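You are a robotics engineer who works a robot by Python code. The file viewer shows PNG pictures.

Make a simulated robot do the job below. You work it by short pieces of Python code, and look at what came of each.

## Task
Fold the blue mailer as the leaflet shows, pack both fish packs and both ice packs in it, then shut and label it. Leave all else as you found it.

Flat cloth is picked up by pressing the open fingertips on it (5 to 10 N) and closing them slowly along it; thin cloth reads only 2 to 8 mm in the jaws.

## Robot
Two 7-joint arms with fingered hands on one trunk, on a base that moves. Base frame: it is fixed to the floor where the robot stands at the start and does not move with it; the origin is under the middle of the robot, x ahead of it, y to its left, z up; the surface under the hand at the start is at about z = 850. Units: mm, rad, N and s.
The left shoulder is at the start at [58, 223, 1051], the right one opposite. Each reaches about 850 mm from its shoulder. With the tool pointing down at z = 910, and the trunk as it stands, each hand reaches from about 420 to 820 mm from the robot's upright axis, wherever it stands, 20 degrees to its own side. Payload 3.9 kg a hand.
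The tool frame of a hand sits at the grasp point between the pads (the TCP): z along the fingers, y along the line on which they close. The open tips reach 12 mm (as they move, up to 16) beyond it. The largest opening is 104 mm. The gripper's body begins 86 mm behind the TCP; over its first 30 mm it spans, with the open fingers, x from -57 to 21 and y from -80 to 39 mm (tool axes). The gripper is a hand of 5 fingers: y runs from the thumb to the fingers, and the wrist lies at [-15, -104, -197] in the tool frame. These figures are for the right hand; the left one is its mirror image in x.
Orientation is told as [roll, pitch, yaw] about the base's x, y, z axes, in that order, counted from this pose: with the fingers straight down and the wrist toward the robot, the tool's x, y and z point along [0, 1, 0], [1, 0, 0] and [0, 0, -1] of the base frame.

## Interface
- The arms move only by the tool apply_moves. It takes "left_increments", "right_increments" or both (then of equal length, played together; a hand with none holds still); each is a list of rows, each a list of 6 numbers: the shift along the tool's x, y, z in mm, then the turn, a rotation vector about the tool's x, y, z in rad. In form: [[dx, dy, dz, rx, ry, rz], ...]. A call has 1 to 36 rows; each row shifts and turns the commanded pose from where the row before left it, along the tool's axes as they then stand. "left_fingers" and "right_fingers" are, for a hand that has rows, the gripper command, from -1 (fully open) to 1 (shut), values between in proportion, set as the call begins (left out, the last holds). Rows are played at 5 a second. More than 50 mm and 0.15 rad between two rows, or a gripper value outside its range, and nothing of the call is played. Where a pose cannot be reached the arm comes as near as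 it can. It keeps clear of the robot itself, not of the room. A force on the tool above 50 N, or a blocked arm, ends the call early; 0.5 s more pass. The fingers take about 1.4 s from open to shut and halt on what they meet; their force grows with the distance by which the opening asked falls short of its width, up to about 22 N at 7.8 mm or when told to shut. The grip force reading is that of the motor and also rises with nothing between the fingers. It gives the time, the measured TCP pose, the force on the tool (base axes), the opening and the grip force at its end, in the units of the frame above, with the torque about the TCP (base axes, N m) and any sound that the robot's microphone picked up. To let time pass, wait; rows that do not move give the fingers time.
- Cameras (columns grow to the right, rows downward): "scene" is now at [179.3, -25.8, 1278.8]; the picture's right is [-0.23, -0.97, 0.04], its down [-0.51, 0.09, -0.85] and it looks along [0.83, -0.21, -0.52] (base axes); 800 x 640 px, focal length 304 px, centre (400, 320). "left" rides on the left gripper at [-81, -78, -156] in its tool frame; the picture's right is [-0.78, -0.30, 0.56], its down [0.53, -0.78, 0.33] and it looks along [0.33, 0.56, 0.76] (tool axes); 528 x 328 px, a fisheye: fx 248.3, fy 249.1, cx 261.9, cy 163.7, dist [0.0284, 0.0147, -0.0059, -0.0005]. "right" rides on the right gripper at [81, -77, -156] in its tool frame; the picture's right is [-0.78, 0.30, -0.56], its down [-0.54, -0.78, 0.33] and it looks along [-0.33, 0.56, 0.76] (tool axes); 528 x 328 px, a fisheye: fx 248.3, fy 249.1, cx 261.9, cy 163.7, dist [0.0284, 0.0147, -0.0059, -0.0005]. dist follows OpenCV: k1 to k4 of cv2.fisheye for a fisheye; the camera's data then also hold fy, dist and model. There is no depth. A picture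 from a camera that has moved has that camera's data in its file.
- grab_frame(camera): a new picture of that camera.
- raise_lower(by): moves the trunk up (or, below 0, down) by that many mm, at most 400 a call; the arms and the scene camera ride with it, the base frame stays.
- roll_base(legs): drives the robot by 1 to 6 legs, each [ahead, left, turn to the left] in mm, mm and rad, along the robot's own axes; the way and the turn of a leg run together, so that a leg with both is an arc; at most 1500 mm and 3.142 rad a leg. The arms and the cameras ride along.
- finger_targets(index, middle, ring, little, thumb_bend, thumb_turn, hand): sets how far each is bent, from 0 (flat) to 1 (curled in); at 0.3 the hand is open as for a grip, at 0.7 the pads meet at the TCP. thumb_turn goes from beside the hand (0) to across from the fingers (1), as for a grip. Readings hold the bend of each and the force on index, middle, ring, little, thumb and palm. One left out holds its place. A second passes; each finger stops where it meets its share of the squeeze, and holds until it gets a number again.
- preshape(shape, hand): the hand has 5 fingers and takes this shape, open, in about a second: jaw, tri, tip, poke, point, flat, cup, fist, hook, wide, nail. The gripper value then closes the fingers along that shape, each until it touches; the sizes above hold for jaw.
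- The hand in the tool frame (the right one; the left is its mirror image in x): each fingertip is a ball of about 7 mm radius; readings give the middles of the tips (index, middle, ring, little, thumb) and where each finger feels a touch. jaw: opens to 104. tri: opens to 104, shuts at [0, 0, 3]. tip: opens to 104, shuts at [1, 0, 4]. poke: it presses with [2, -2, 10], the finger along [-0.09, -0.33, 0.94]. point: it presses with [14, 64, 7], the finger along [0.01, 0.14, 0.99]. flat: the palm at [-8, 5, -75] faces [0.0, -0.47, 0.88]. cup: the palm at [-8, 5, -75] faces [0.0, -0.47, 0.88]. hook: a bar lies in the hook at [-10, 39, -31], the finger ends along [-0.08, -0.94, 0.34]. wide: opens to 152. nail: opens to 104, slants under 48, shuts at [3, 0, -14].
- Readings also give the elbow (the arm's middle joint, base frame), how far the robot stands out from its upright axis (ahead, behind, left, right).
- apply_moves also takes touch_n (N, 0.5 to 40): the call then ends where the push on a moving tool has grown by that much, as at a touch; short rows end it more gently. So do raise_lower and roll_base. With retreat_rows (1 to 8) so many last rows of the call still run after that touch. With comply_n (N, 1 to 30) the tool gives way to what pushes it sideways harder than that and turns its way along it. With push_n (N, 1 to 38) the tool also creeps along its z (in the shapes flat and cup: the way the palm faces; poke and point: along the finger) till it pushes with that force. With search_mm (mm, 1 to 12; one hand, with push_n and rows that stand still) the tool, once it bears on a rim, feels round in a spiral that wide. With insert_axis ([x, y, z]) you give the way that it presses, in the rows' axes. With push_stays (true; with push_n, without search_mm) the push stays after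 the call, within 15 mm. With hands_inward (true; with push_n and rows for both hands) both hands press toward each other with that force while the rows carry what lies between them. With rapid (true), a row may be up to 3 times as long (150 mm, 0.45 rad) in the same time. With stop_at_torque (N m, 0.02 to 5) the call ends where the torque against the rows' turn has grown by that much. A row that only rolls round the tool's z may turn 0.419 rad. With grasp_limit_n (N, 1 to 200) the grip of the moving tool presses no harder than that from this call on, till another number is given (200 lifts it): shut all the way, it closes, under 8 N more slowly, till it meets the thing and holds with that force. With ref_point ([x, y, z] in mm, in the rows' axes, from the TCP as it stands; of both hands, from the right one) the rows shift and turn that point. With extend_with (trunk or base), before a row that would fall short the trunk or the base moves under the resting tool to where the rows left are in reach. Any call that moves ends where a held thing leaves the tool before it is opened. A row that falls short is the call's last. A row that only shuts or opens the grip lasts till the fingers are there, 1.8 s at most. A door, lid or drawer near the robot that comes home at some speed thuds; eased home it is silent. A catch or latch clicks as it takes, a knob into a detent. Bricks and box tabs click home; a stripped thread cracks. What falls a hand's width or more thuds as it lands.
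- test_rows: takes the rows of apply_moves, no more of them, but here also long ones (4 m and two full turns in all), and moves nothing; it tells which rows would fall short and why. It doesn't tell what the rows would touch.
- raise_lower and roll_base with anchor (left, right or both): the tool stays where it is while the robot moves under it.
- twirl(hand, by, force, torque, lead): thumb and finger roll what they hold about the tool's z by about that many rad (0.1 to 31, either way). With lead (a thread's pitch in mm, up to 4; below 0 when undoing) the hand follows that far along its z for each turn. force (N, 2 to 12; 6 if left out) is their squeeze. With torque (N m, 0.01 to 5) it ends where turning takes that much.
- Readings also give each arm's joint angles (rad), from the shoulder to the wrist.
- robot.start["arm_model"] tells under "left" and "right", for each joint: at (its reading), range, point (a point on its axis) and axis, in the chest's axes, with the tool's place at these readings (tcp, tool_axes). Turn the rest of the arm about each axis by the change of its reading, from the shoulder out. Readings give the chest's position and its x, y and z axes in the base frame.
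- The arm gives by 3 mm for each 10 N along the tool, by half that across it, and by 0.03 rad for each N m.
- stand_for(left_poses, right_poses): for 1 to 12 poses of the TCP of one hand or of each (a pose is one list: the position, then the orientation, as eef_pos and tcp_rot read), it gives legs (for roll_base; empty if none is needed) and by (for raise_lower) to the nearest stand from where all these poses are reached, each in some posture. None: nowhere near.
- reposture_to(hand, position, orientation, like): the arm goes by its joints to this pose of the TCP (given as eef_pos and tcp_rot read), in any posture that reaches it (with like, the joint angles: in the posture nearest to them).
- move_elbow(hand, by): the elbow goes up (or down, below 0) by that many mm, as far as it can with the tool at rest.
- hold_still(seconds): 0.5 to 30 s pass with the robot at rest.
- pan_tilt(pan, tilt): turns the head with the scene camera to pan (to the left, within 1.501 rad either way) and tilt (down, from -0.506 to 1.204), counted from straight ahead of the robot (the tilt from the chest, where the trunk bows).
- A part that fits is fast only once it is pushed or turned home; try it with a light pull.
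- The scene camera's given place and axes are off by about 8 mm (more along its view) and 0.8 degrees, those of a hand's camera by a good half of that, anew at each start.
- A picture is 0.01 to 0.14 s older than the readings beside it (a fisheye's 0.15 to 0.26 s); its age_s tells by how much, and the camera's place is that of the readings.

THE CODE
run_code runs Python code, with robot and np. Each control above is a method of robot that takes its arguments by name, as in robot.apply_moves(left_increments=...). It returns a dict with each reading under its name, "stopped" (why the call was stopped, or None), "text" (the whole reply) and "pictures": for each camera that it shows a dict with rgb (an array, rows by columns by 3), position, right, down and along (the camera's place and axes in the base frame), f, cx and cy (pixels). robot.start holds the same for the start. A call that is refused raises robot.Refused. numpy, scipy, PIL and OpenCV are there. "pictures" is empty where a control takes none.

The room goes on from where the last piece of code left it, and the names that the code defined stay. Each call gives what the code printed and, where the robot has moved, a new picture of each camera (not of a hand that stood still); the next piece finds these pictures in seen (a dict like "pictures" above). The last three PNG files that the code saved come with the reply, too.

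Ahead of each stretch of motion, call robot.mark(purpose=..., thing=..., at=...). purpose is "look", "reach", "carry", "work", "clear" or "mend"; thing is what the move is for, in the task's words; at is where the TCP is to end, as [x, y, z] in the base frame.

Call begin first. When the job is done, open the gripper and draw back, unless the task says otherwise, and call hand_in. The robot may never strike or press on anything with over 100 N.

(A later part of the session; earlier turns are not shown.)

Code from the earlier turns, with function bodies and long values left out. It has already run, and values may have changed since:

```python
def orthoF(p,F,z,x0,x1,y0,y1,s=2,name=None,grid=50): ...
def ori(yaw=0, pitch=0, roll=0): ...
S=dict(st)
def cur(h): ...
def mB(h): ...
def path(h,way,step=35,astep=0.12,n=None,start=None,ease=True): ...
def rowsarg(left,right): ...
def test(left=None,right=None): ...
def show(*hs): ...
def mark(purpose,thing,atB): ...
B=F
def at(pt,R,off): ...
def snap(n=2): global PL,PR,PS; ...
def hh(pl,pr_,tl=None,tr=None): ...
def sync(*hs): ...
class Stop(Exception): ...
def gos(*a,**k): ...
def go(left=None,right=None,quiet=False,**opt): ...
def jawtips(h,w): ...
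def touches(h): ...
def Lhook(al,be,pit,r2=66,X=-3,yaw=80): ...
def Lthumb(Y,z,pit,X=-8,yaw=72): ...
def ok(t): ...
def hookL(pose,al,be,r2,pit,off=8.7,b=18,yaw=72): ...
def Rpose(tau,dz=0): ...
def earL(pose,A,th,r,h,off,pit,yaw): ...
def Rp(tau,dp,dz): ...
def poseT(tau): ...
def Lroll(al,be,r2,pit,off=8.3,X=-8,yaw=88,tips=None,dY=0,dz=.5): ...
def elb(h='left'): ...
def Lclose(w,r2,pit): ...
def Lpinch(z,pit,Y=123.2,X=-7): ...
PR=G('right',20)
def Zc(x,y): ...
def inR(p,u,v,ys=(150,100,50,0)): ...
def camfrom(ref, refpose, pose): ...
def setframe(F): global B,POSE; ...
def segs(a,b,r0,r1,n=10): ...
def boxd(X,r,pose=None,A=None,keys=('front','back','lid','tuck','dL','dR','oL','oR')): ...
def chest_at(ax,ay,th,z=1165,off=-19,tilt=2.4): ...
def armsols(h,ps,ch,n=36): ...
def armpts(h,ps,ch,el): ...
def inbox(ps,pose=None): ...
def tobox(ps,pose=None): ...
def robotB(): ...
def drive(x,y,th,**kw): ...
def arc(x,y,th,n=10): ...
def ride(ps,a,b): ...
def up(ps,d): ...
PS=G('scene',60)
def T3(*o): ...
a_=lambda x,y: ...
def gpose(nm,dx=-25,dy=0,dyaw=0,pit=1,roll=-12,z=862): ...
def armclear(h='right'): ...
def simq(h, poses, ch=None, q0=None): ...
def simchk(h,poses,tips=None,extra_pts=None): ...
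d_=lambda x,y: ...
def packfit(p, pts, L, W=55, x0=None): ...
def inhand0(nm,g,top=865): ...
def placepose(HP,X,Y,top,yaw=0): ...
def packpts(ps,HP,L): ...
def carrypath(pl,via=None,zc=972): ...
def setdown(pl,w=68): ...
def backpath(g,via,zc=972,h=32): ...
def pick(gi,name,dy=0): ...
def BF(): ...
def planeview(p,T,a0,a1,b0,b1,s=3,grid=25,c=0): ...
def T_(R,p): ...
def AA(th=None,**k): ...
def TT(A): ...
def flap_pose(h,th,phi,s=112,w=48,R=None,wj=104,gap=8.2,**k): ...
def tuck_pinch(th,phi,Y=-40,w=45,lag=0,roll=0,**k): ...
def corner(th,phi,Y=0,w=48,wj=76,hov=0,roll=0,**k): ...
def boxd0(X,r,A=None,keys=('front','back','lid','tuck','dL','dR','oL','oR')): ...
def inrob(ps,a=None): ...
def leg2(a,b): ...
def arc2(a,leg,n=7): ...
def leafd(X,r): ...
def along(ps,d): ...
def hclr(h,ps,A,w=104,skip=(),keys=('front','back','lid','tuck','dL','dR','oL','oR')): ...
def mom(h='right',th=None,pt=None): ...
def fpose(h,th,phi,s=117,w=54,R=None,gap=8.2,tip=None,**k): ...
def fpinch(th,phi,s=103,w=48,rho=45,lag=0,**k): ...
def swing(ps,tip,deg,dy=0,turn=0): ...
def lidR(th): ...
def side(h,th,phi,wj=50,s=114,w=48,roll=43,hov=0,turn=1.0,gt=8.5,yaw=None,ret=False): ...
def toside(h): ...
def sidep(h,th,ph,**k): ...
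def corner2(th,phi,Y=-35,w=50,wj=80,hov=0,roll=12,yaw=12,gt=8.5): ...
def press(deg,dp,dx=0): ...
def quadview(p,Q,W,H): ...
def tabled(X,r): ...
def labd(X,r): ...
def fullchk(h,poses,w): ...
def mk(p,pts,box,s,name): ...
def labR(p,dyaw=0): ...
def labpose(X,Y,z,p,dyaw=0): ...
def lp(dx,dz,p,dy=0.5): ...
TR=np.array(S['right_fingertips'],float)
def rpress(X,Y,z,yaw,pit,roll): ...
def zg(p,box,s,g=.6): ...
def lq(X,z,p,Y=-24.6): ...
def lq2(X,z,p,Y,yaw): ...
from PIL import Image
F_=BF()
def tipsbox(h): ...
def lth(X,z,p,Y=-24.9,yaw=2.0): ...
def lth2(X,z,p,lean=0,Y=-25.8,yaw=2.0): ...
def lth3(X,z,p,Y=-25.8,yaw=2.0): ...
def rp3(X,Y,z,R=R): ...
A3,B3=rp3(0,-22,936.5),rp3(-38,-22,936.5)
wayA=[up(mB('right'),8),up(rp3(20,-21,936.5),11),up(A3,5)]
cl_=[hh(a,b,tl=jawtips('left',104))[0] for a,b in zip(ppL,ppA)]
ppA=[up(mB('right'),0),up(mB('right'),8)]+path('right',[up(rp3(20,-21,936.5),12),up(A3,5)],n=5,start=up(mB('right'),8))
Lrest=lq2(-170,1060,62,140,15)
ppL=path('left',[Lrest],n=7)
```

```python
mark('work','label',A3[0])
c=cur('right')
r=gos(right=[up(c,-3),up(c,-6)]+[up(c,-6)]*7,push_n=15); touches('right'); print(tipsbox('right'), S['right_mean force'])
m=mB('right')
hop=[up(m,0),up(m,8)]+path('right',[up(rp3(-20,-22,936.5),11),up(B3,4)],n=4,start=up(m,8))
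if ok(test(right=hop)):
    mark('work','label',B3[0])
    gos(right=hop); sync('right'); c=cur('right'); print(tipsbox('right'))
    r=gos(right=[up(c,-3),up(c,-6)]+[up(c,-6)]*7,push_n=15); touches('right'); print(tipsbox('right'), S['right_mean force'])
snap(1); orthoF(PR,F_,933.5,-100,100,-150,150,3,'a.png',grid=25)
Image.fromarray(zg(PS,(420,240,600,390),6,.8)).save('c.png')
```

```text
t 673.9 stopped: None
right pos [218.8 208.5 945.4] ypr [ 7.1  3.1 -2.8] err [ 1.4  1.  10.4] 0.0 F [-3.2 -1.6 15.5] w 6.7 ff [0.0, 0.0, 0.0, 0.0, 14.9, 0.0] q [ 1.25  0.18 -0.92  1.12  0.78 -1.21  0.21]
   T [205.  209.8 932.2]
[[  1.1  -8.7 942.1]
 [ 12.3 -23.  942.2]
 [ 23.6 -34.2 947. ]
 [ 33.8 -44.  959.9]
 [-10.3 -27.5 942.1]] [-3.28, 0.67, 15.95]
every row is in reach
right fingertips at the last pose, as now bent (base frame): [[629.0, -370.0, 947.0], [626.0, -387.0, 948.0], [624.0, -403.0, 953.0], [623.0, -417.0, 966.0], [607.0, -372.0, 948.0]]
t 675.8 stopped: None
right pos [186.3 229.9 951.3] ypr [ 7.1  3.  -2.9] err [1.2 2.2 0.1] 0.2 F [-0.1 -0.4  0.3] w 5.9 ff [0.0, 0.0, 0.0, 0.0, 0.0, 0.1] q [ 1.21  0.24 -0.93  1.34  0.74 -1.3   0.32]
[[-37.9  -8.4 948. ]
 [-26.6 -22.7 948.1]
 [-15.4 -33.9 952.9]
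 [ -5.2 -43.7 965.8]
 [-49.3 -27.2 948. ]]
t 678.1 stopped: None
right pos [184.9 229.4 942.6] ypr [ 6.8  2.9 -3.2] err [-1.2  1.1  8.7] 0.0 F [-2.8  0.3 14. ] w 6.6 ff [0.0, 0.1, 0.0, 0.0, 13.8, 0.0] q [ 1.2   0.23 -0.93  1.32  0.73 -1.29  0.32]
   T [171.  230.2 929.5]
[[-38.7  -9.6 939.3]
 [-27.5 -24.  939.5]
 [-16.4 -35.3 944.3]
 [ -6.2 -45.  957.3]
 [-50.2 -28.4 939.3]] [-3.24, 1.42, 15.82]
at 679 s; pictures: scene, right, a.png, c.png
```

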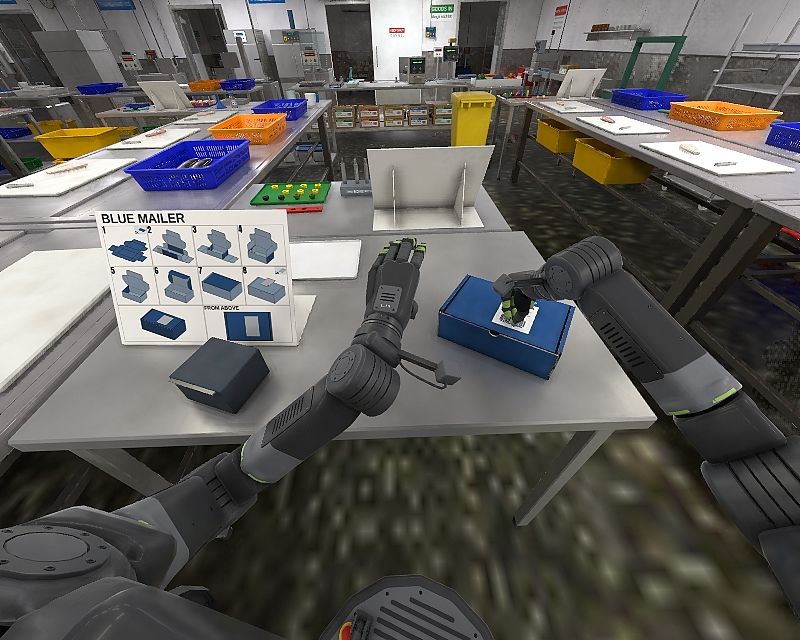

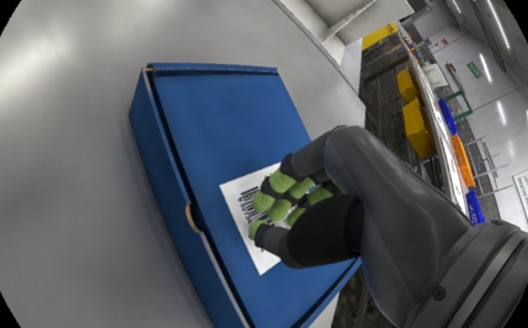

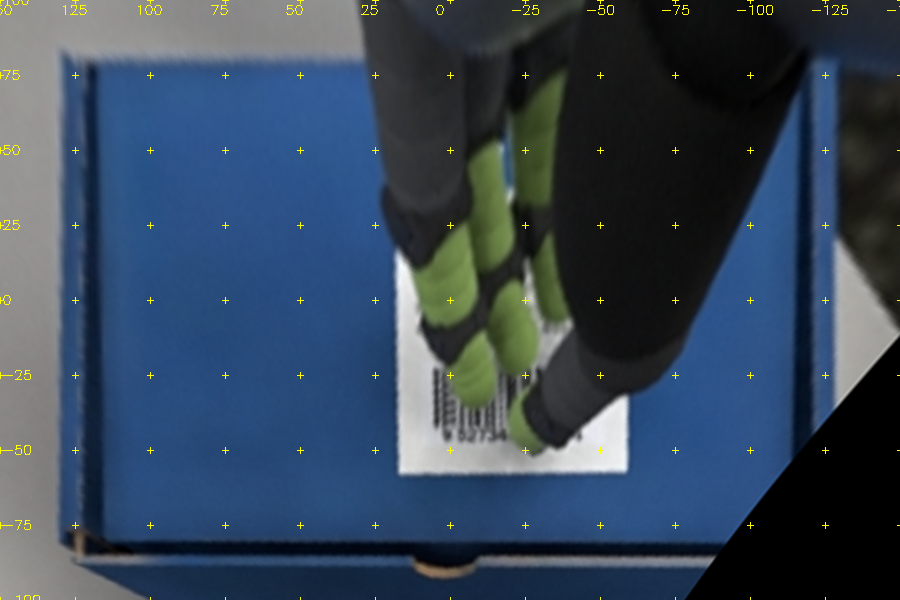

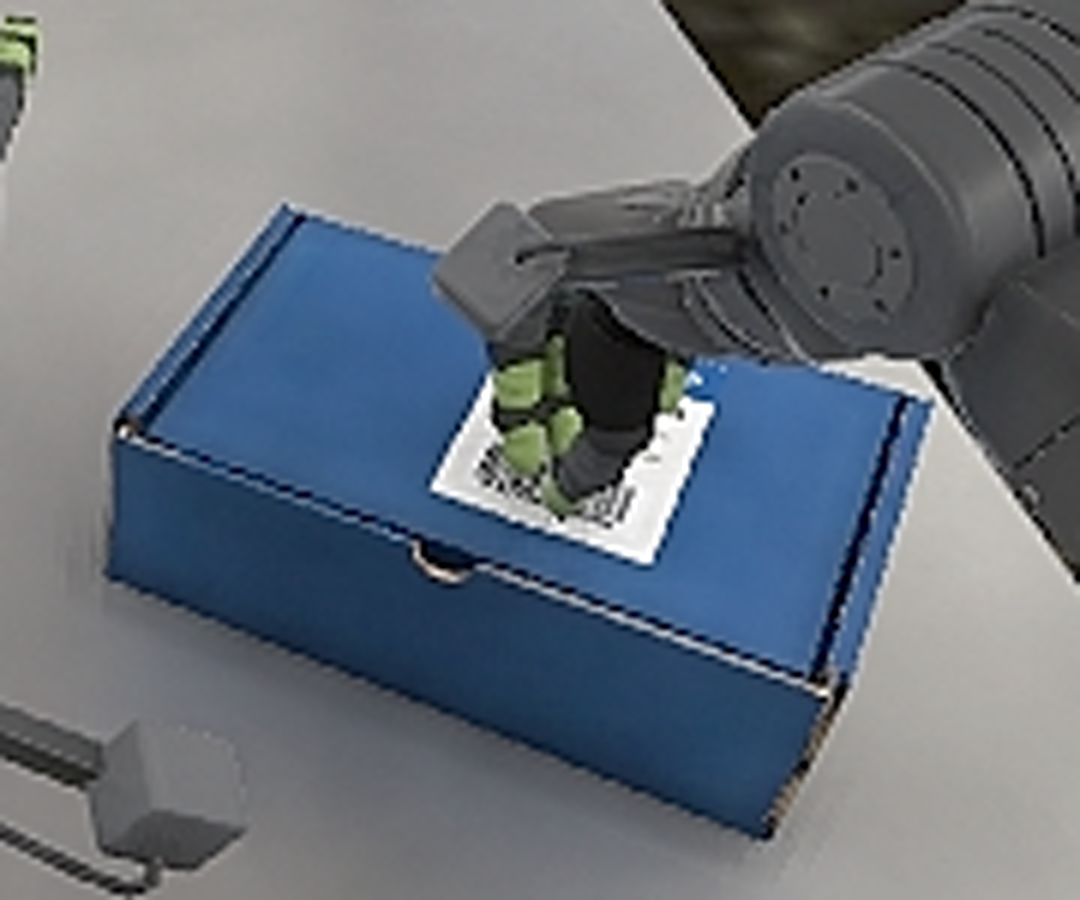

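```python
def rth(X,Y,z,pit=3,roll=-3,yaw=40):
    R=ori(yaw,pit,roll); return inbox(at([X,Y,z+10],R,TR[4]))
for tgt,mid in [(rth(-30,-22,935.5,4,-2),rth(-40,-25,942,3.5,-2.5)),(rth(14,-22,937,9,3),rth(-8,-22,946,6,0))]:
    m=mB('right')
    hop=[up(m,0),up(m,8)]+path('right',[mid,tgt],n=3 if np.linalg.norm(tgt[0]-m[0])<30 else 4,start=up(m,8))
    if not ok(test(right=hop+[up(tgt,-14)])): break
    mark('work','label',tgt[0])
    gos(right=hop); sync('right'); c=cur('right'); print(tipsbox('right')[4])
    r=gos(right=[up(c,-3),up(c,-6)]+[up(c,-6)]*5,push_n=13); touches('right'); print(tipsbox('right')[4], S['right_mean force'])
snap(1); orthoF(PR,F_,933.5,-100,100,-150,150,3,'a.png',grid=25)
Image.fromarray(zg(PS,(420,240,600,390),6,.8)).save('c.png')
```

```text
every row is in reach
right fingertips at the last pose, as now bent (base frame): [[648.0, -380.0, 931.0], [645.0, -397.0, 932.0], [642.0, -414.0, 937.0], [641.0, -427.0, 949.0], [626.0, -383.0, 932.0]]
t 682.2 stopped: stopped in row 2 (right hand): the held thing left the tool; the commanded pose is now the measured one
right pos [187.2 229.8 942.4] ypr [ 6.7  2.7 -3.3] err [1.2 1.  0.1] 0.0 F [0.5 0.6 0. ] w 7.3 ff [0.1, 0.1, 0.0, 0.0, 0.0, 0.0] q [ 1.2   0.23 -0.93  1.33  0.72 -1.3   0.33]
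Traceback (most recent call last):
  File "code300", line 8, in <module>
    gos(right=hop); sync('right'); c=cur('right'); print(tipsbox('right')[4])
    ~~~^^^^^^^^^^^
  File "code36", line 6, in gos
    if r['stopped']: raise Stop(r['stopped'])
                     ^^^^^^^^^^^^^^^^^^^^^^^^
Stop: stopped in row 2 (right hand): the held thing left the tool; the commanded pose is now the measured one
at 683 s; pictures: scene
```

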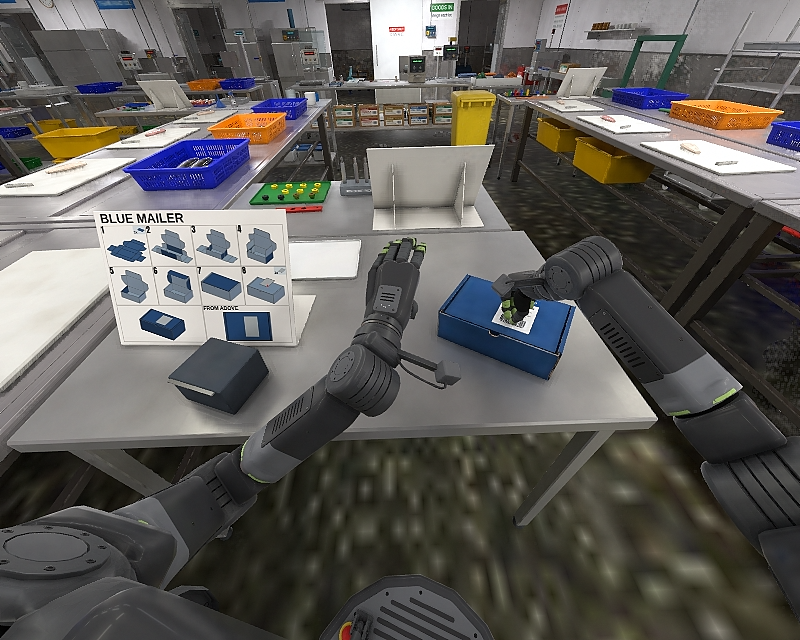

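```python
def hopto(mid,tgt,n):
    m=mB('right'); first=[up(m,0)] if np.linalg.norm(cur('right')[0]-m[0])>4 else []
    hop=first+[up(m,8)]+path('right',[mid,tgt],n=n,start=up(m,8))
    if not ok(test(right=hop+[up(tgt,-14)])): raise Stop('reach')
    r=go(right=hop)
    if r['stopped']:
        if 'held thing left' not in r['stopped']: raise Stop(r['stopped'])
        m=mB('right'); gos(right=[up(m,8)]+path('right',[mid,tgt],n=n,start=up(m,8)))
    sync('right')
for tgt,mid,n in [(rth(-30,-22,934.5,4,-2),rth(-40,-25,940,3.5,-2.5),3),(rth(14,-22,937,9,3),rth(-8,-22,944,6,0),4)]:
    mark('work','label',tgt[0])
    hopto(mid,tgt,n); c=cur('right'); print(tipsbox('right')[4])
    r=gos(right=[up(c,-3),up(c,-6)]+[up(c,-6)]*5,push_n=13); touches('right'); print(tipsbox('right')[4], S['right_mean force'])
snap(1); orthoF(PR,F_,932,-100,100,-150,150,3,'a.png',grid=25)
Image.fromarray(zg(PS,(420,240,600,390),6,.8)).save('c.png')
```

```text
every row is in reach
right fingertips at the last pose, as now bent (base frame): [[648.0, -381.0, 930.0], [645.0, -397.0, 931.0], [642.0, -414.0, 936.0], [641.0, -428.0, 948.0], [628.0, -383.0, 930.0]]
t 684.4 stopped: None
right pos [207.  222.3 948.5] ypr [ 6.9  3.8 -1.9] err [ 1.1 -1.   0.6] 0.2 F [-0.2  0.4 -1. ] w 6.3 ff [0.0, 0.0, 0.1, 0.0, 0.1, 0.1] q [ 1.22  0.2  -0.91  1.23  0.75 -1.25  0.27]
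[-28.6 -22.6 944.6]
t 686.4 stopped: None
right pos [206.1 224.9 943.8] ypr [ 6.9  4.  -1.9] err [-0.2  1.8  8. ] 0.0 F [-2.1 -0.8 13. ] w 6.1 ff [0.1, 0.0, 0.0, 0.0, 12.9, 0.0] q [ 1.21  0.2  -0.91  1.22  0.74 -1.24  0.27]
   T [192.4 225.6 931. ]
[-29.6 -19.9 939.9] [-3.1, 0.66, 14.77]
every row is in reach
right fingertips at the last pose, as now bent (base frame): [[676.0, -414.0, 935.0], [673.0, -431.0, 934.0], [670.0, -448.0, 937.0], [668.0, -462.0, 949.0], [655.0, -417.0, 933.0]]
t 688.4 stopped: None
right pos [244.5 198.5 951.2] ypr [7.  8.7 3.2] err [ 2.1 -0.6 -0.1] 0.4 F [-0.7 -0.1 -0.8] w 6.9 ff [0.0, 0.0, 0.0, 0.0, 0.0, 0.0] q [ 1.24  0.17 -0.83  1.03  0.84 -1.08  0.11]
[ 16.3 -21.7 946.5]
t 690.5 stopped: None
right pos [242.9 198.9 946.5] ypr [6.9 9.1 3. ] err [-0.9 -0.7  9. ] 0.0 F [-3.  -1.6 12.8] w 6.2 ff [0.0, 0.1, 0.0, 0.0, 12.9, 0.0] q [ 1.23  0.17 -0.83  1.02  0.84 -1.07  0.11]
   T [231.9 201.5 933. ]
[ 14.7 -21.3 941.6] [-4.13, -0.55, 14.17]
at 691 s; pictures: scene, right, a.png, c.png
```

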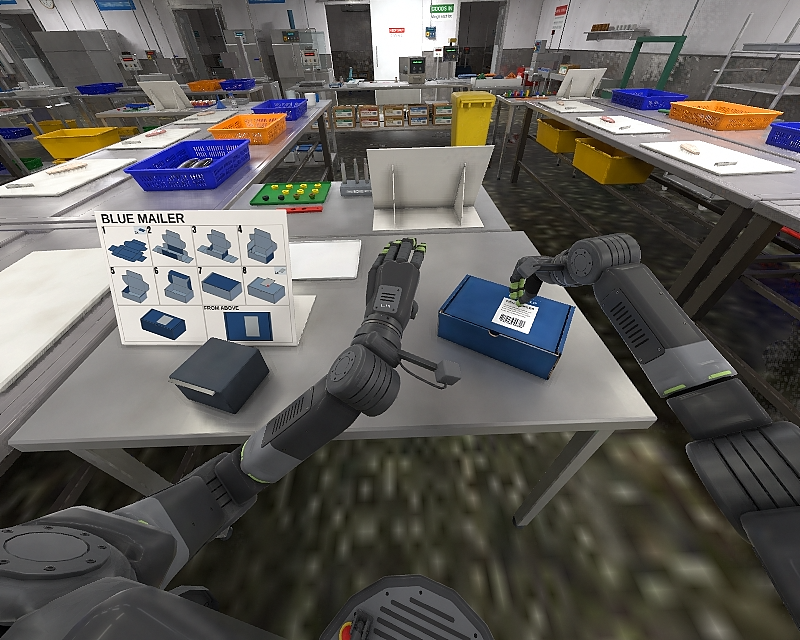

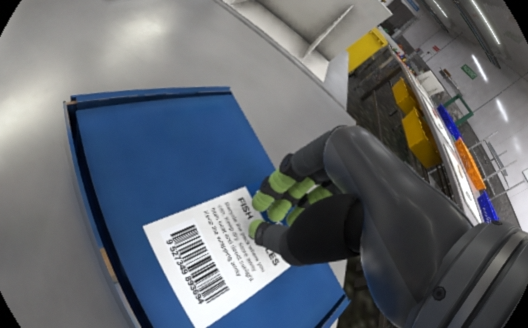

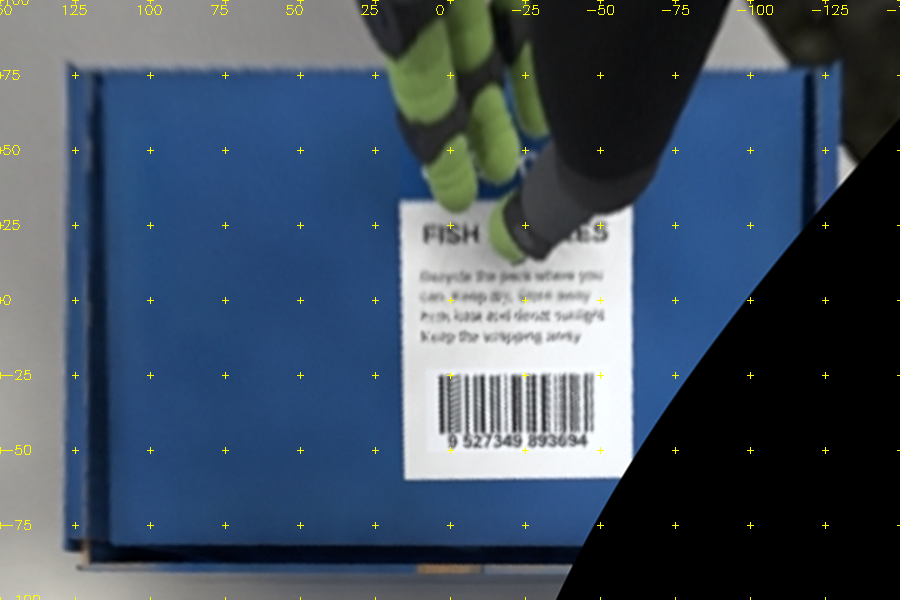

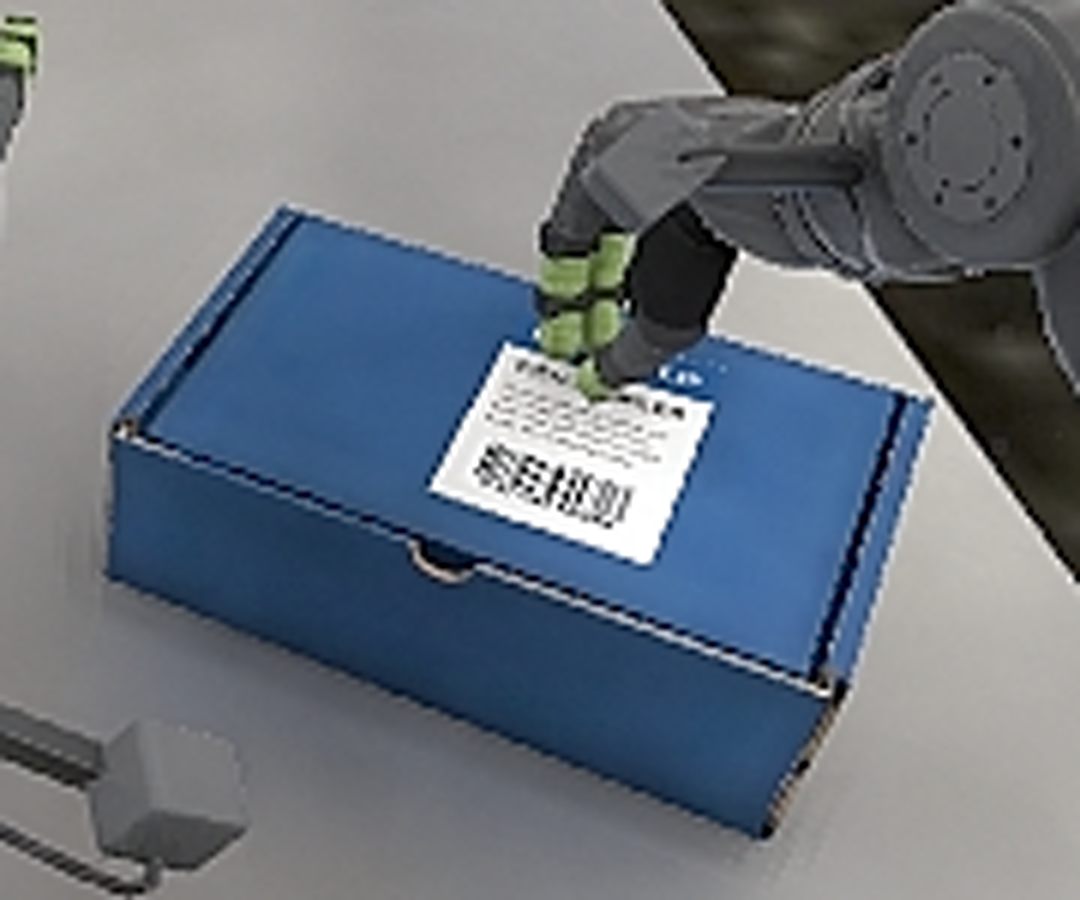

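```python
m=mB('right')
lift=[up(m,0),up(m,14),up(m,32)]
Rend=inbox((np.array([-70,-130,1075.]),ori(42,38,5)))
pp=path('right',[Rend],start=lift[-1],step=30,astep=0.1)
fullchk('right',pp,104)
print([hh(cur('left'),p,tr=jawtips('right',104))[0] for p in pp])
t=test(right=lift+pp)
```

```text
label/disp [498, 516, 535, 554, 574, 587, 593]
table [114, 125, 137, 148, 160, 172, 178]
leaf 471 box 29 margin [61, 71, 80, 87, 75, 64, 59] end elbow [-325.   13.  986.]
[139, 146, 142, 144, 151, 163, 170]
every row is in reach
right fingertips at the last pose, as now bent (base frame): [[528.0, -416.0, 1078.0], [526.0, -433.0, 1077.0], [523.0, -450.0, 1080.0], [516.0, -464.0, 1090.0], [510.0, -420.0, 1066.0]]
at 694 s; pictures: scene
```

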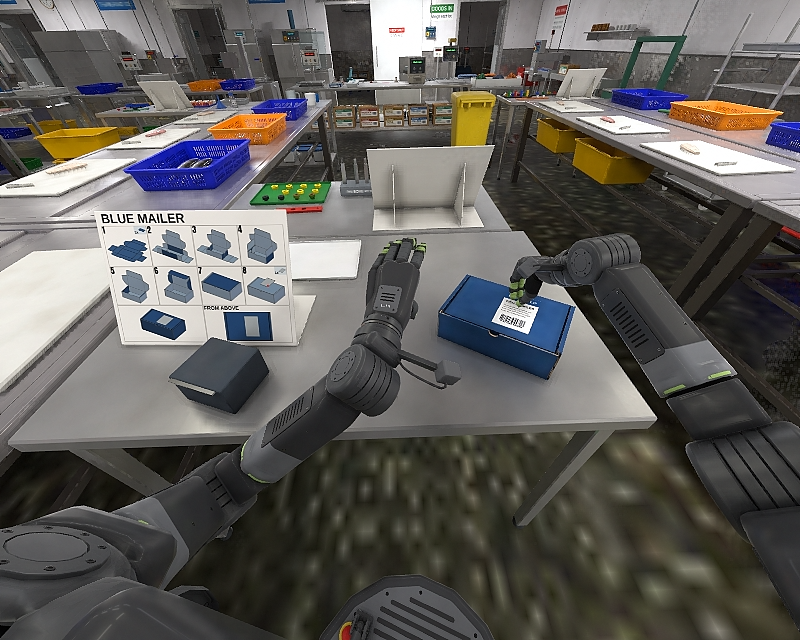

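```python
Rend=inbox((np.array([-60,-170,1075.]),ori(42,38,5)))
pp=path('right',[Rend],start=lift[-1],step=32,astep=0.1)
if ok(test(right=lift+pp)):
    mark('clear','label',Rend[0])
    r=go(right=lift)
    if r['stopped']:
        if 'held thing left' not in r['stopped']: raise Stop(r['stopped'])
        gos(right=[up(mB('right'),14),lift[-1]])
    gos(right=path('right',[Rend],step=32,astep=0.1),right_fingers=-1)
robot.hold_still(seconds=2)
snap(2); orthoF(PR,F_,932,-100,100,-150,150,3,'a.png',grid=25)
Image.fromarray(zg(PS,(420,240,600,390),6,.8)).save('c.png')
Image.fromarray(zg(PS,(85,200,305,355),5,1)).save('b.png')
```

```text
every row is in reach
right fingertips at the last pose, as now bent (base frame): [[503.0, -449.0, 1078.0], [502.0, -466.0, 1077.0], [498.0, -483.0, 1080.0], [491.0, -497.0, 1090.0], [486.0, -453.0, 1066.0]]
t 696.8 stopped: None
right pos [243.7 199.5 977.1] ypr [6.9 9.1 3. ] err [ 0.8  0.6 -1.4] 0.0 F [ 0.1 -0.3 -0.4] w 6.8 ff [0.0, 0.0, 0.0, 0.0, 0.0, 0.1] q [ 1.27  0.17 -0.81  1.05  0.84 -1.13  0.12]
t 700.0 stopped: None
right pos [  89.6  114.  1075.4] ypr [ 9.  37.8  5.2] err [ 0.2 -0.2  0.4] 0.3 F [ 0.3  0.3 -0.5] w 96.4 ff [0.0, 0.0, 0.0, 0.0, 0.0, 0.0] q [ 0.84  0.75 -0.45  1.9   1.03 -0.88  0.16]
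at 704 s; pictures: scene, right, a.png, c.png, b.png
```

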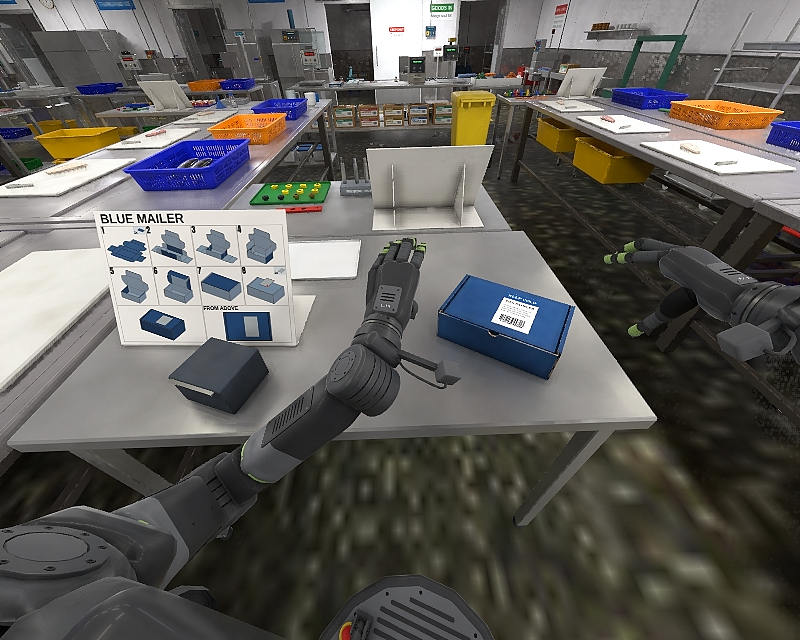

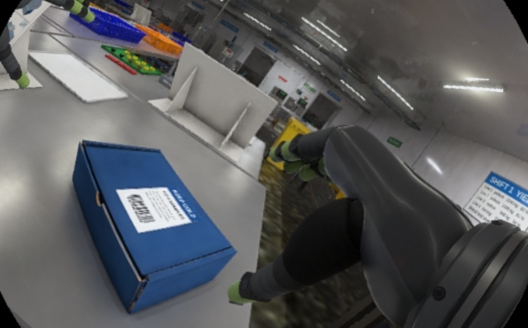

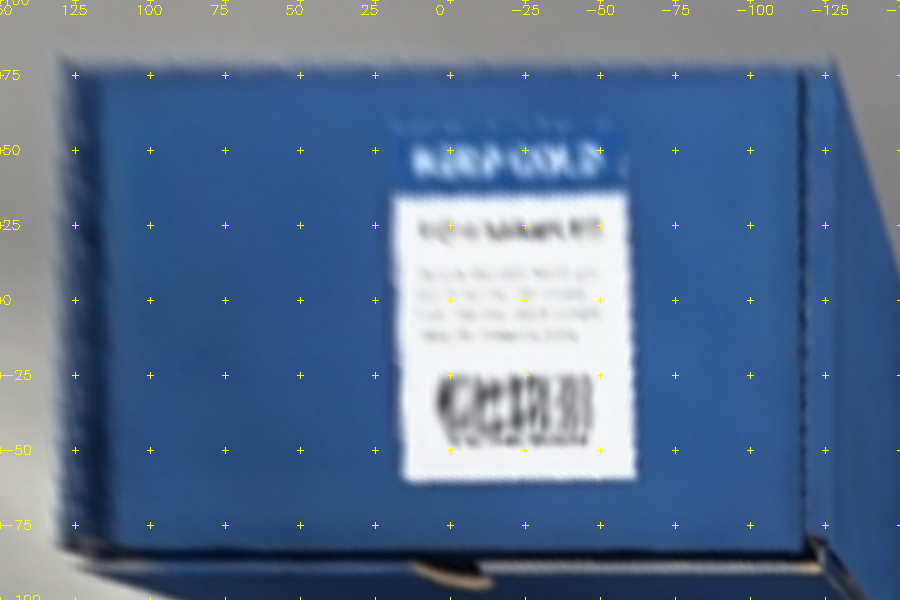

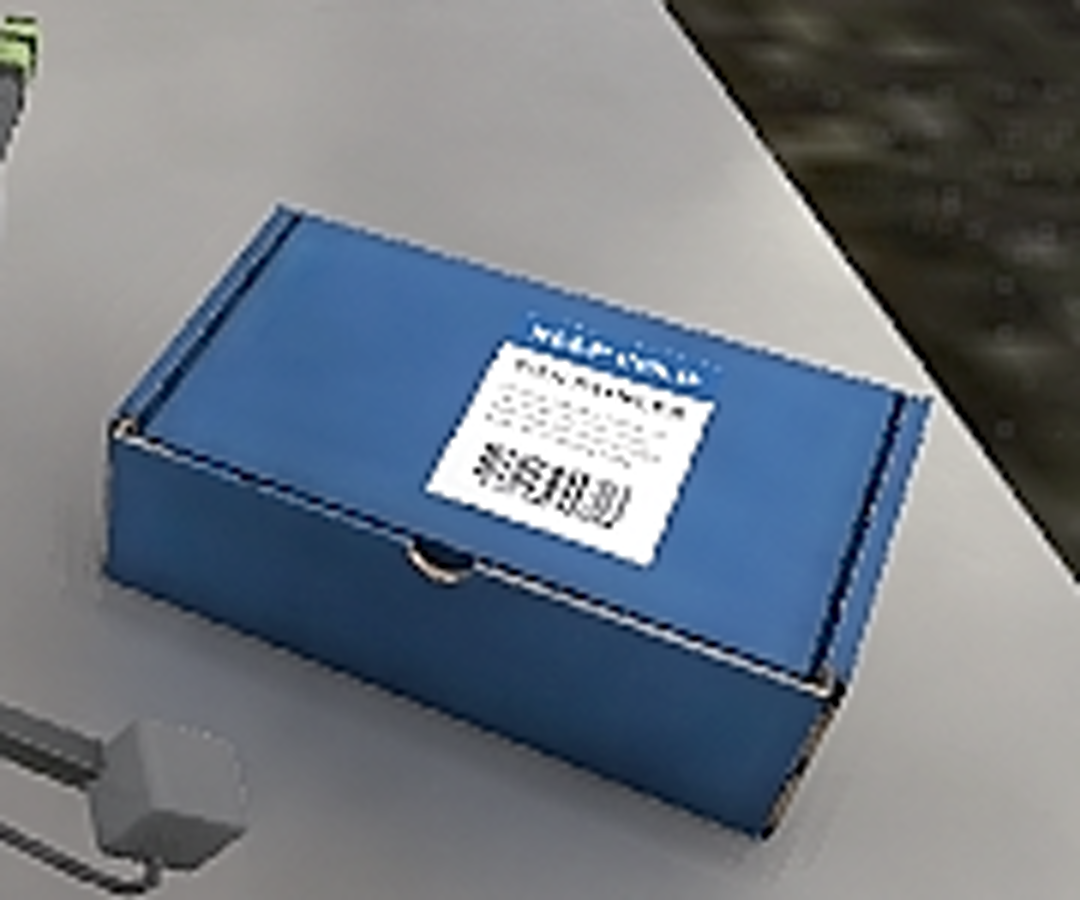

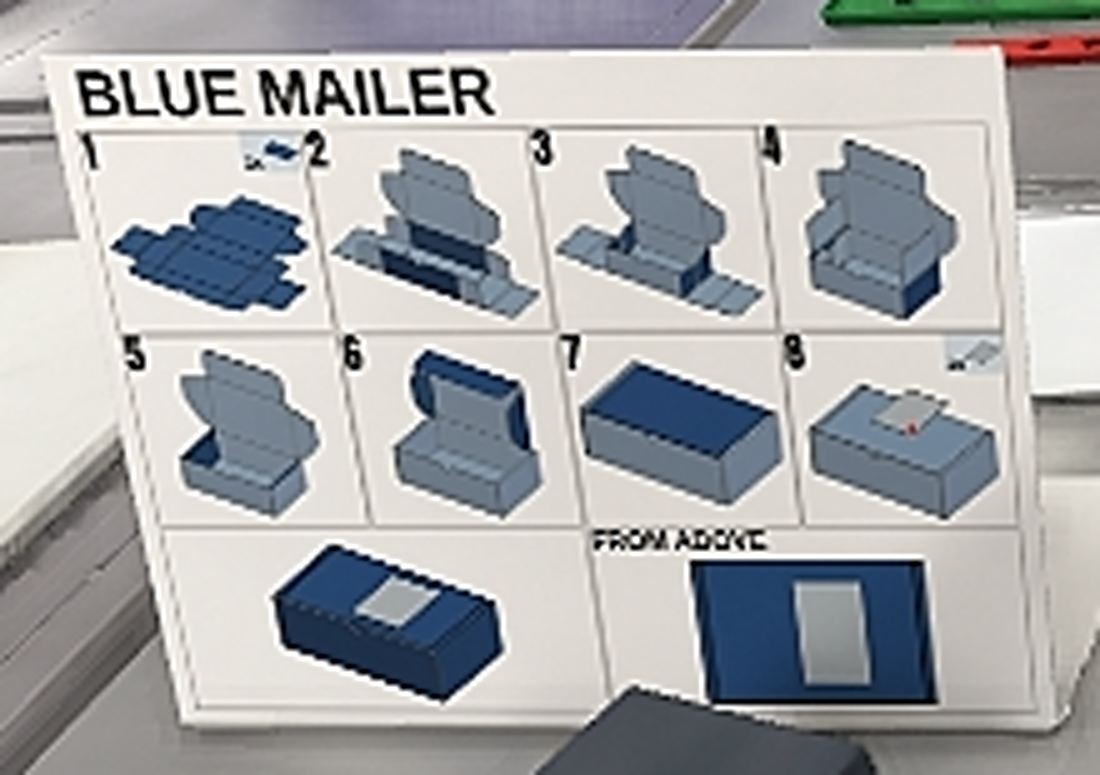

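```python
p0=robot.start['pictures']['scene']
Image.fromarray(zg(p0,(0,100,800,640),1.5,.9)).save('a.png')
Image.fromarray(zg(PS,(0,100,800,640),1.5,.9)).save('b.png')
try:
    a=orthoF(p0,B,850,-150,600,-100,1250,.7,None,grid=100); b=orthoF(PS,B,850,-150,600,-100,1250,.7,None,grid=100)
    Image.fromarray(np.vstack([a,b])).save('c.png')
except Exception as e: print(e)
show()
```

```text
left pos [ 163.9  433.  1059.6] ypr [-14.3  62.1  -2.9] err [-0.7 -0.9 -0.6] 0.0 F [-0.2  0.4 -0.4] w 95.2 ff [0.0, 0.0, 0.0, 0.1, 0.0, 0.0] q [ 0.42  0.44 -0.56  2.28  2.52  1.06 -2.23]
right pos [  89.6  114.  1075.4] ypr [ 9.  37.8  5.2] err [ 0.2 -0.2  0.4] 0.3 F [ 0.3  0.3 -0.5] w 96.4 ff [0.0, 0.0, 0.0, 0.0, 0.0, 0.0] q [ 0.84  0.75 -0.45  1.9   1.03 -0.88  0.16]
at 704 s; pictures: a.png, b.png, c.png
```

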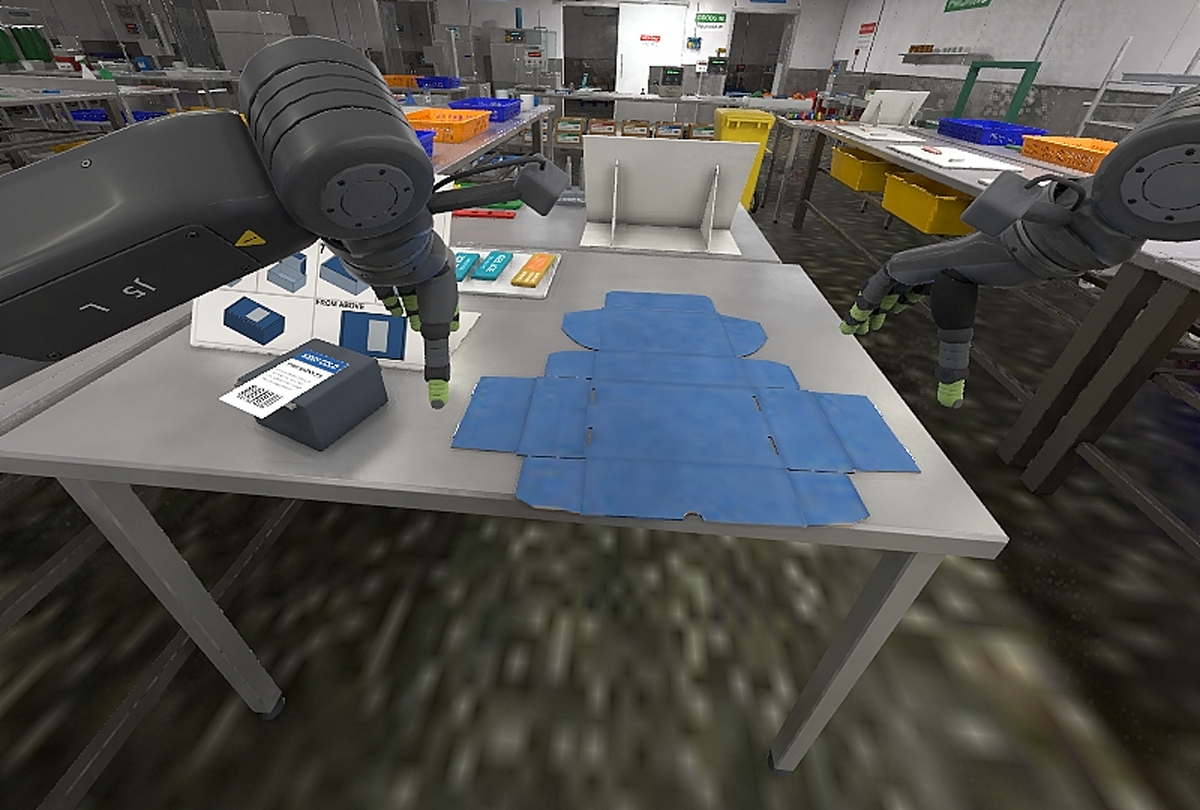

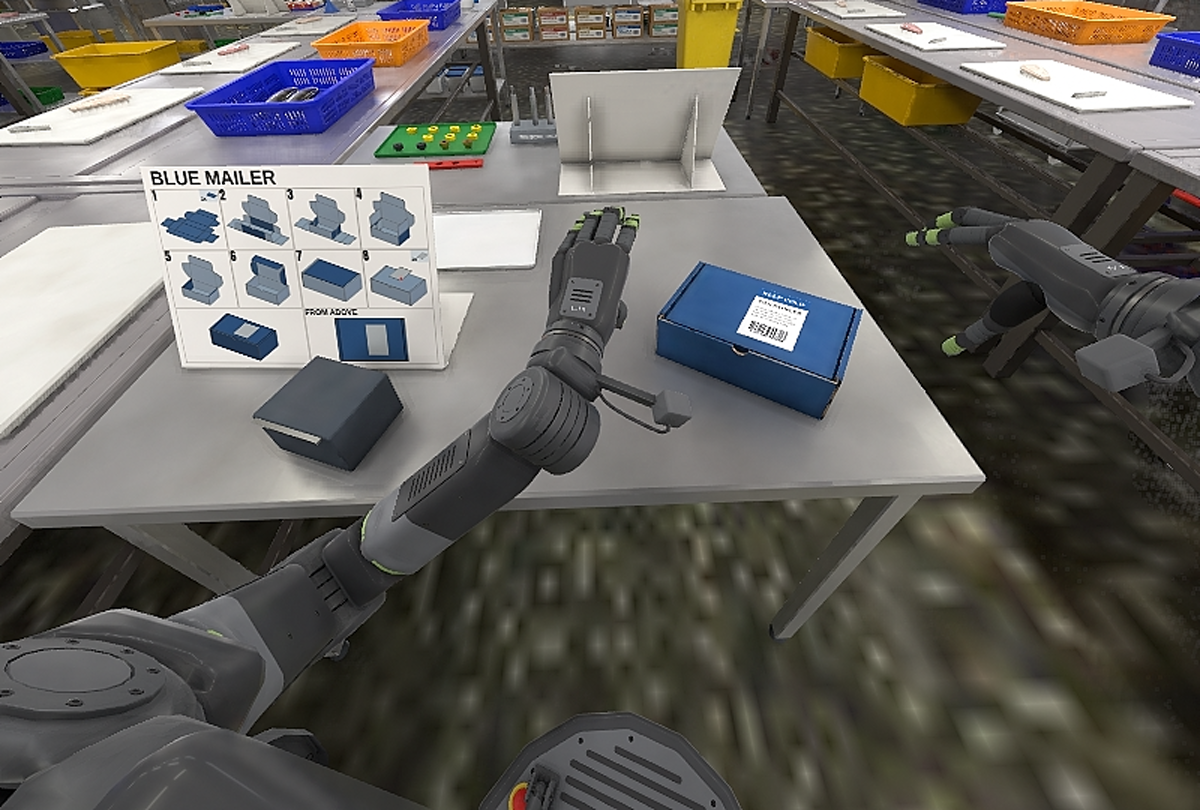

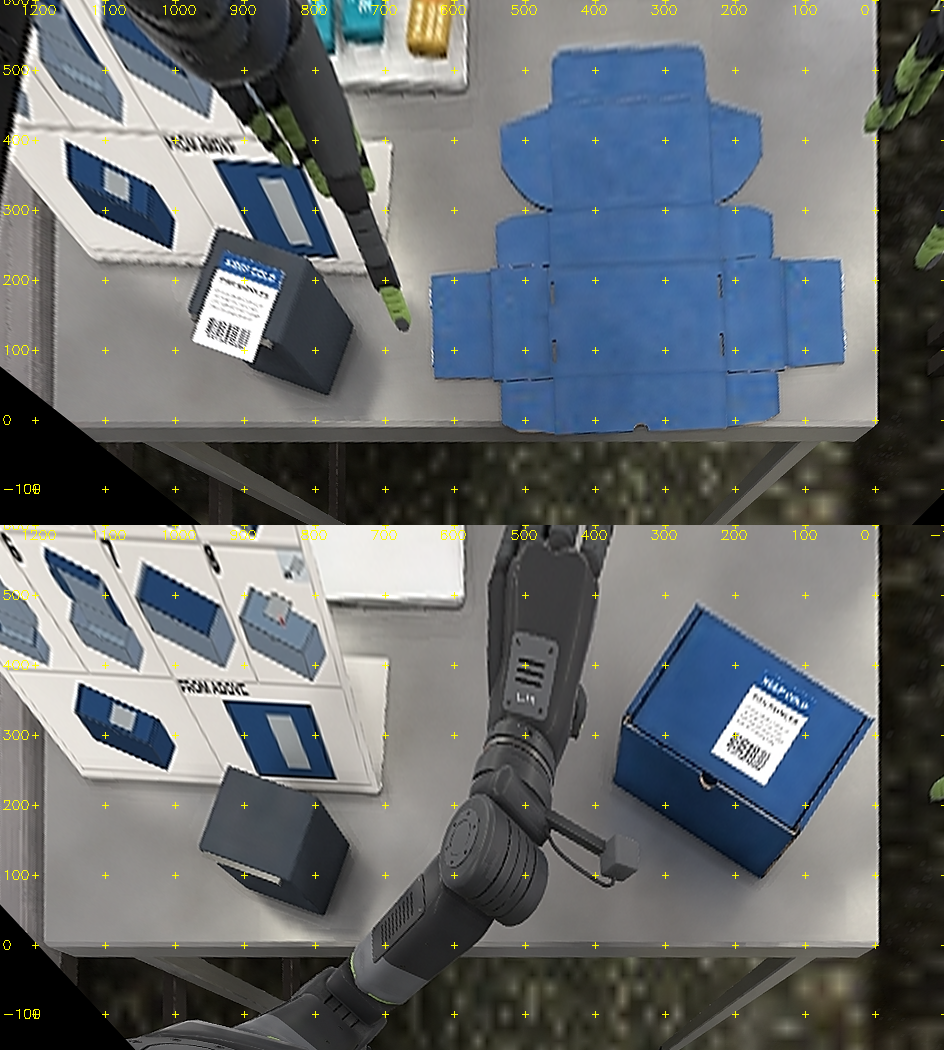

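Request:
hand_in()

```text
Handed in.
```

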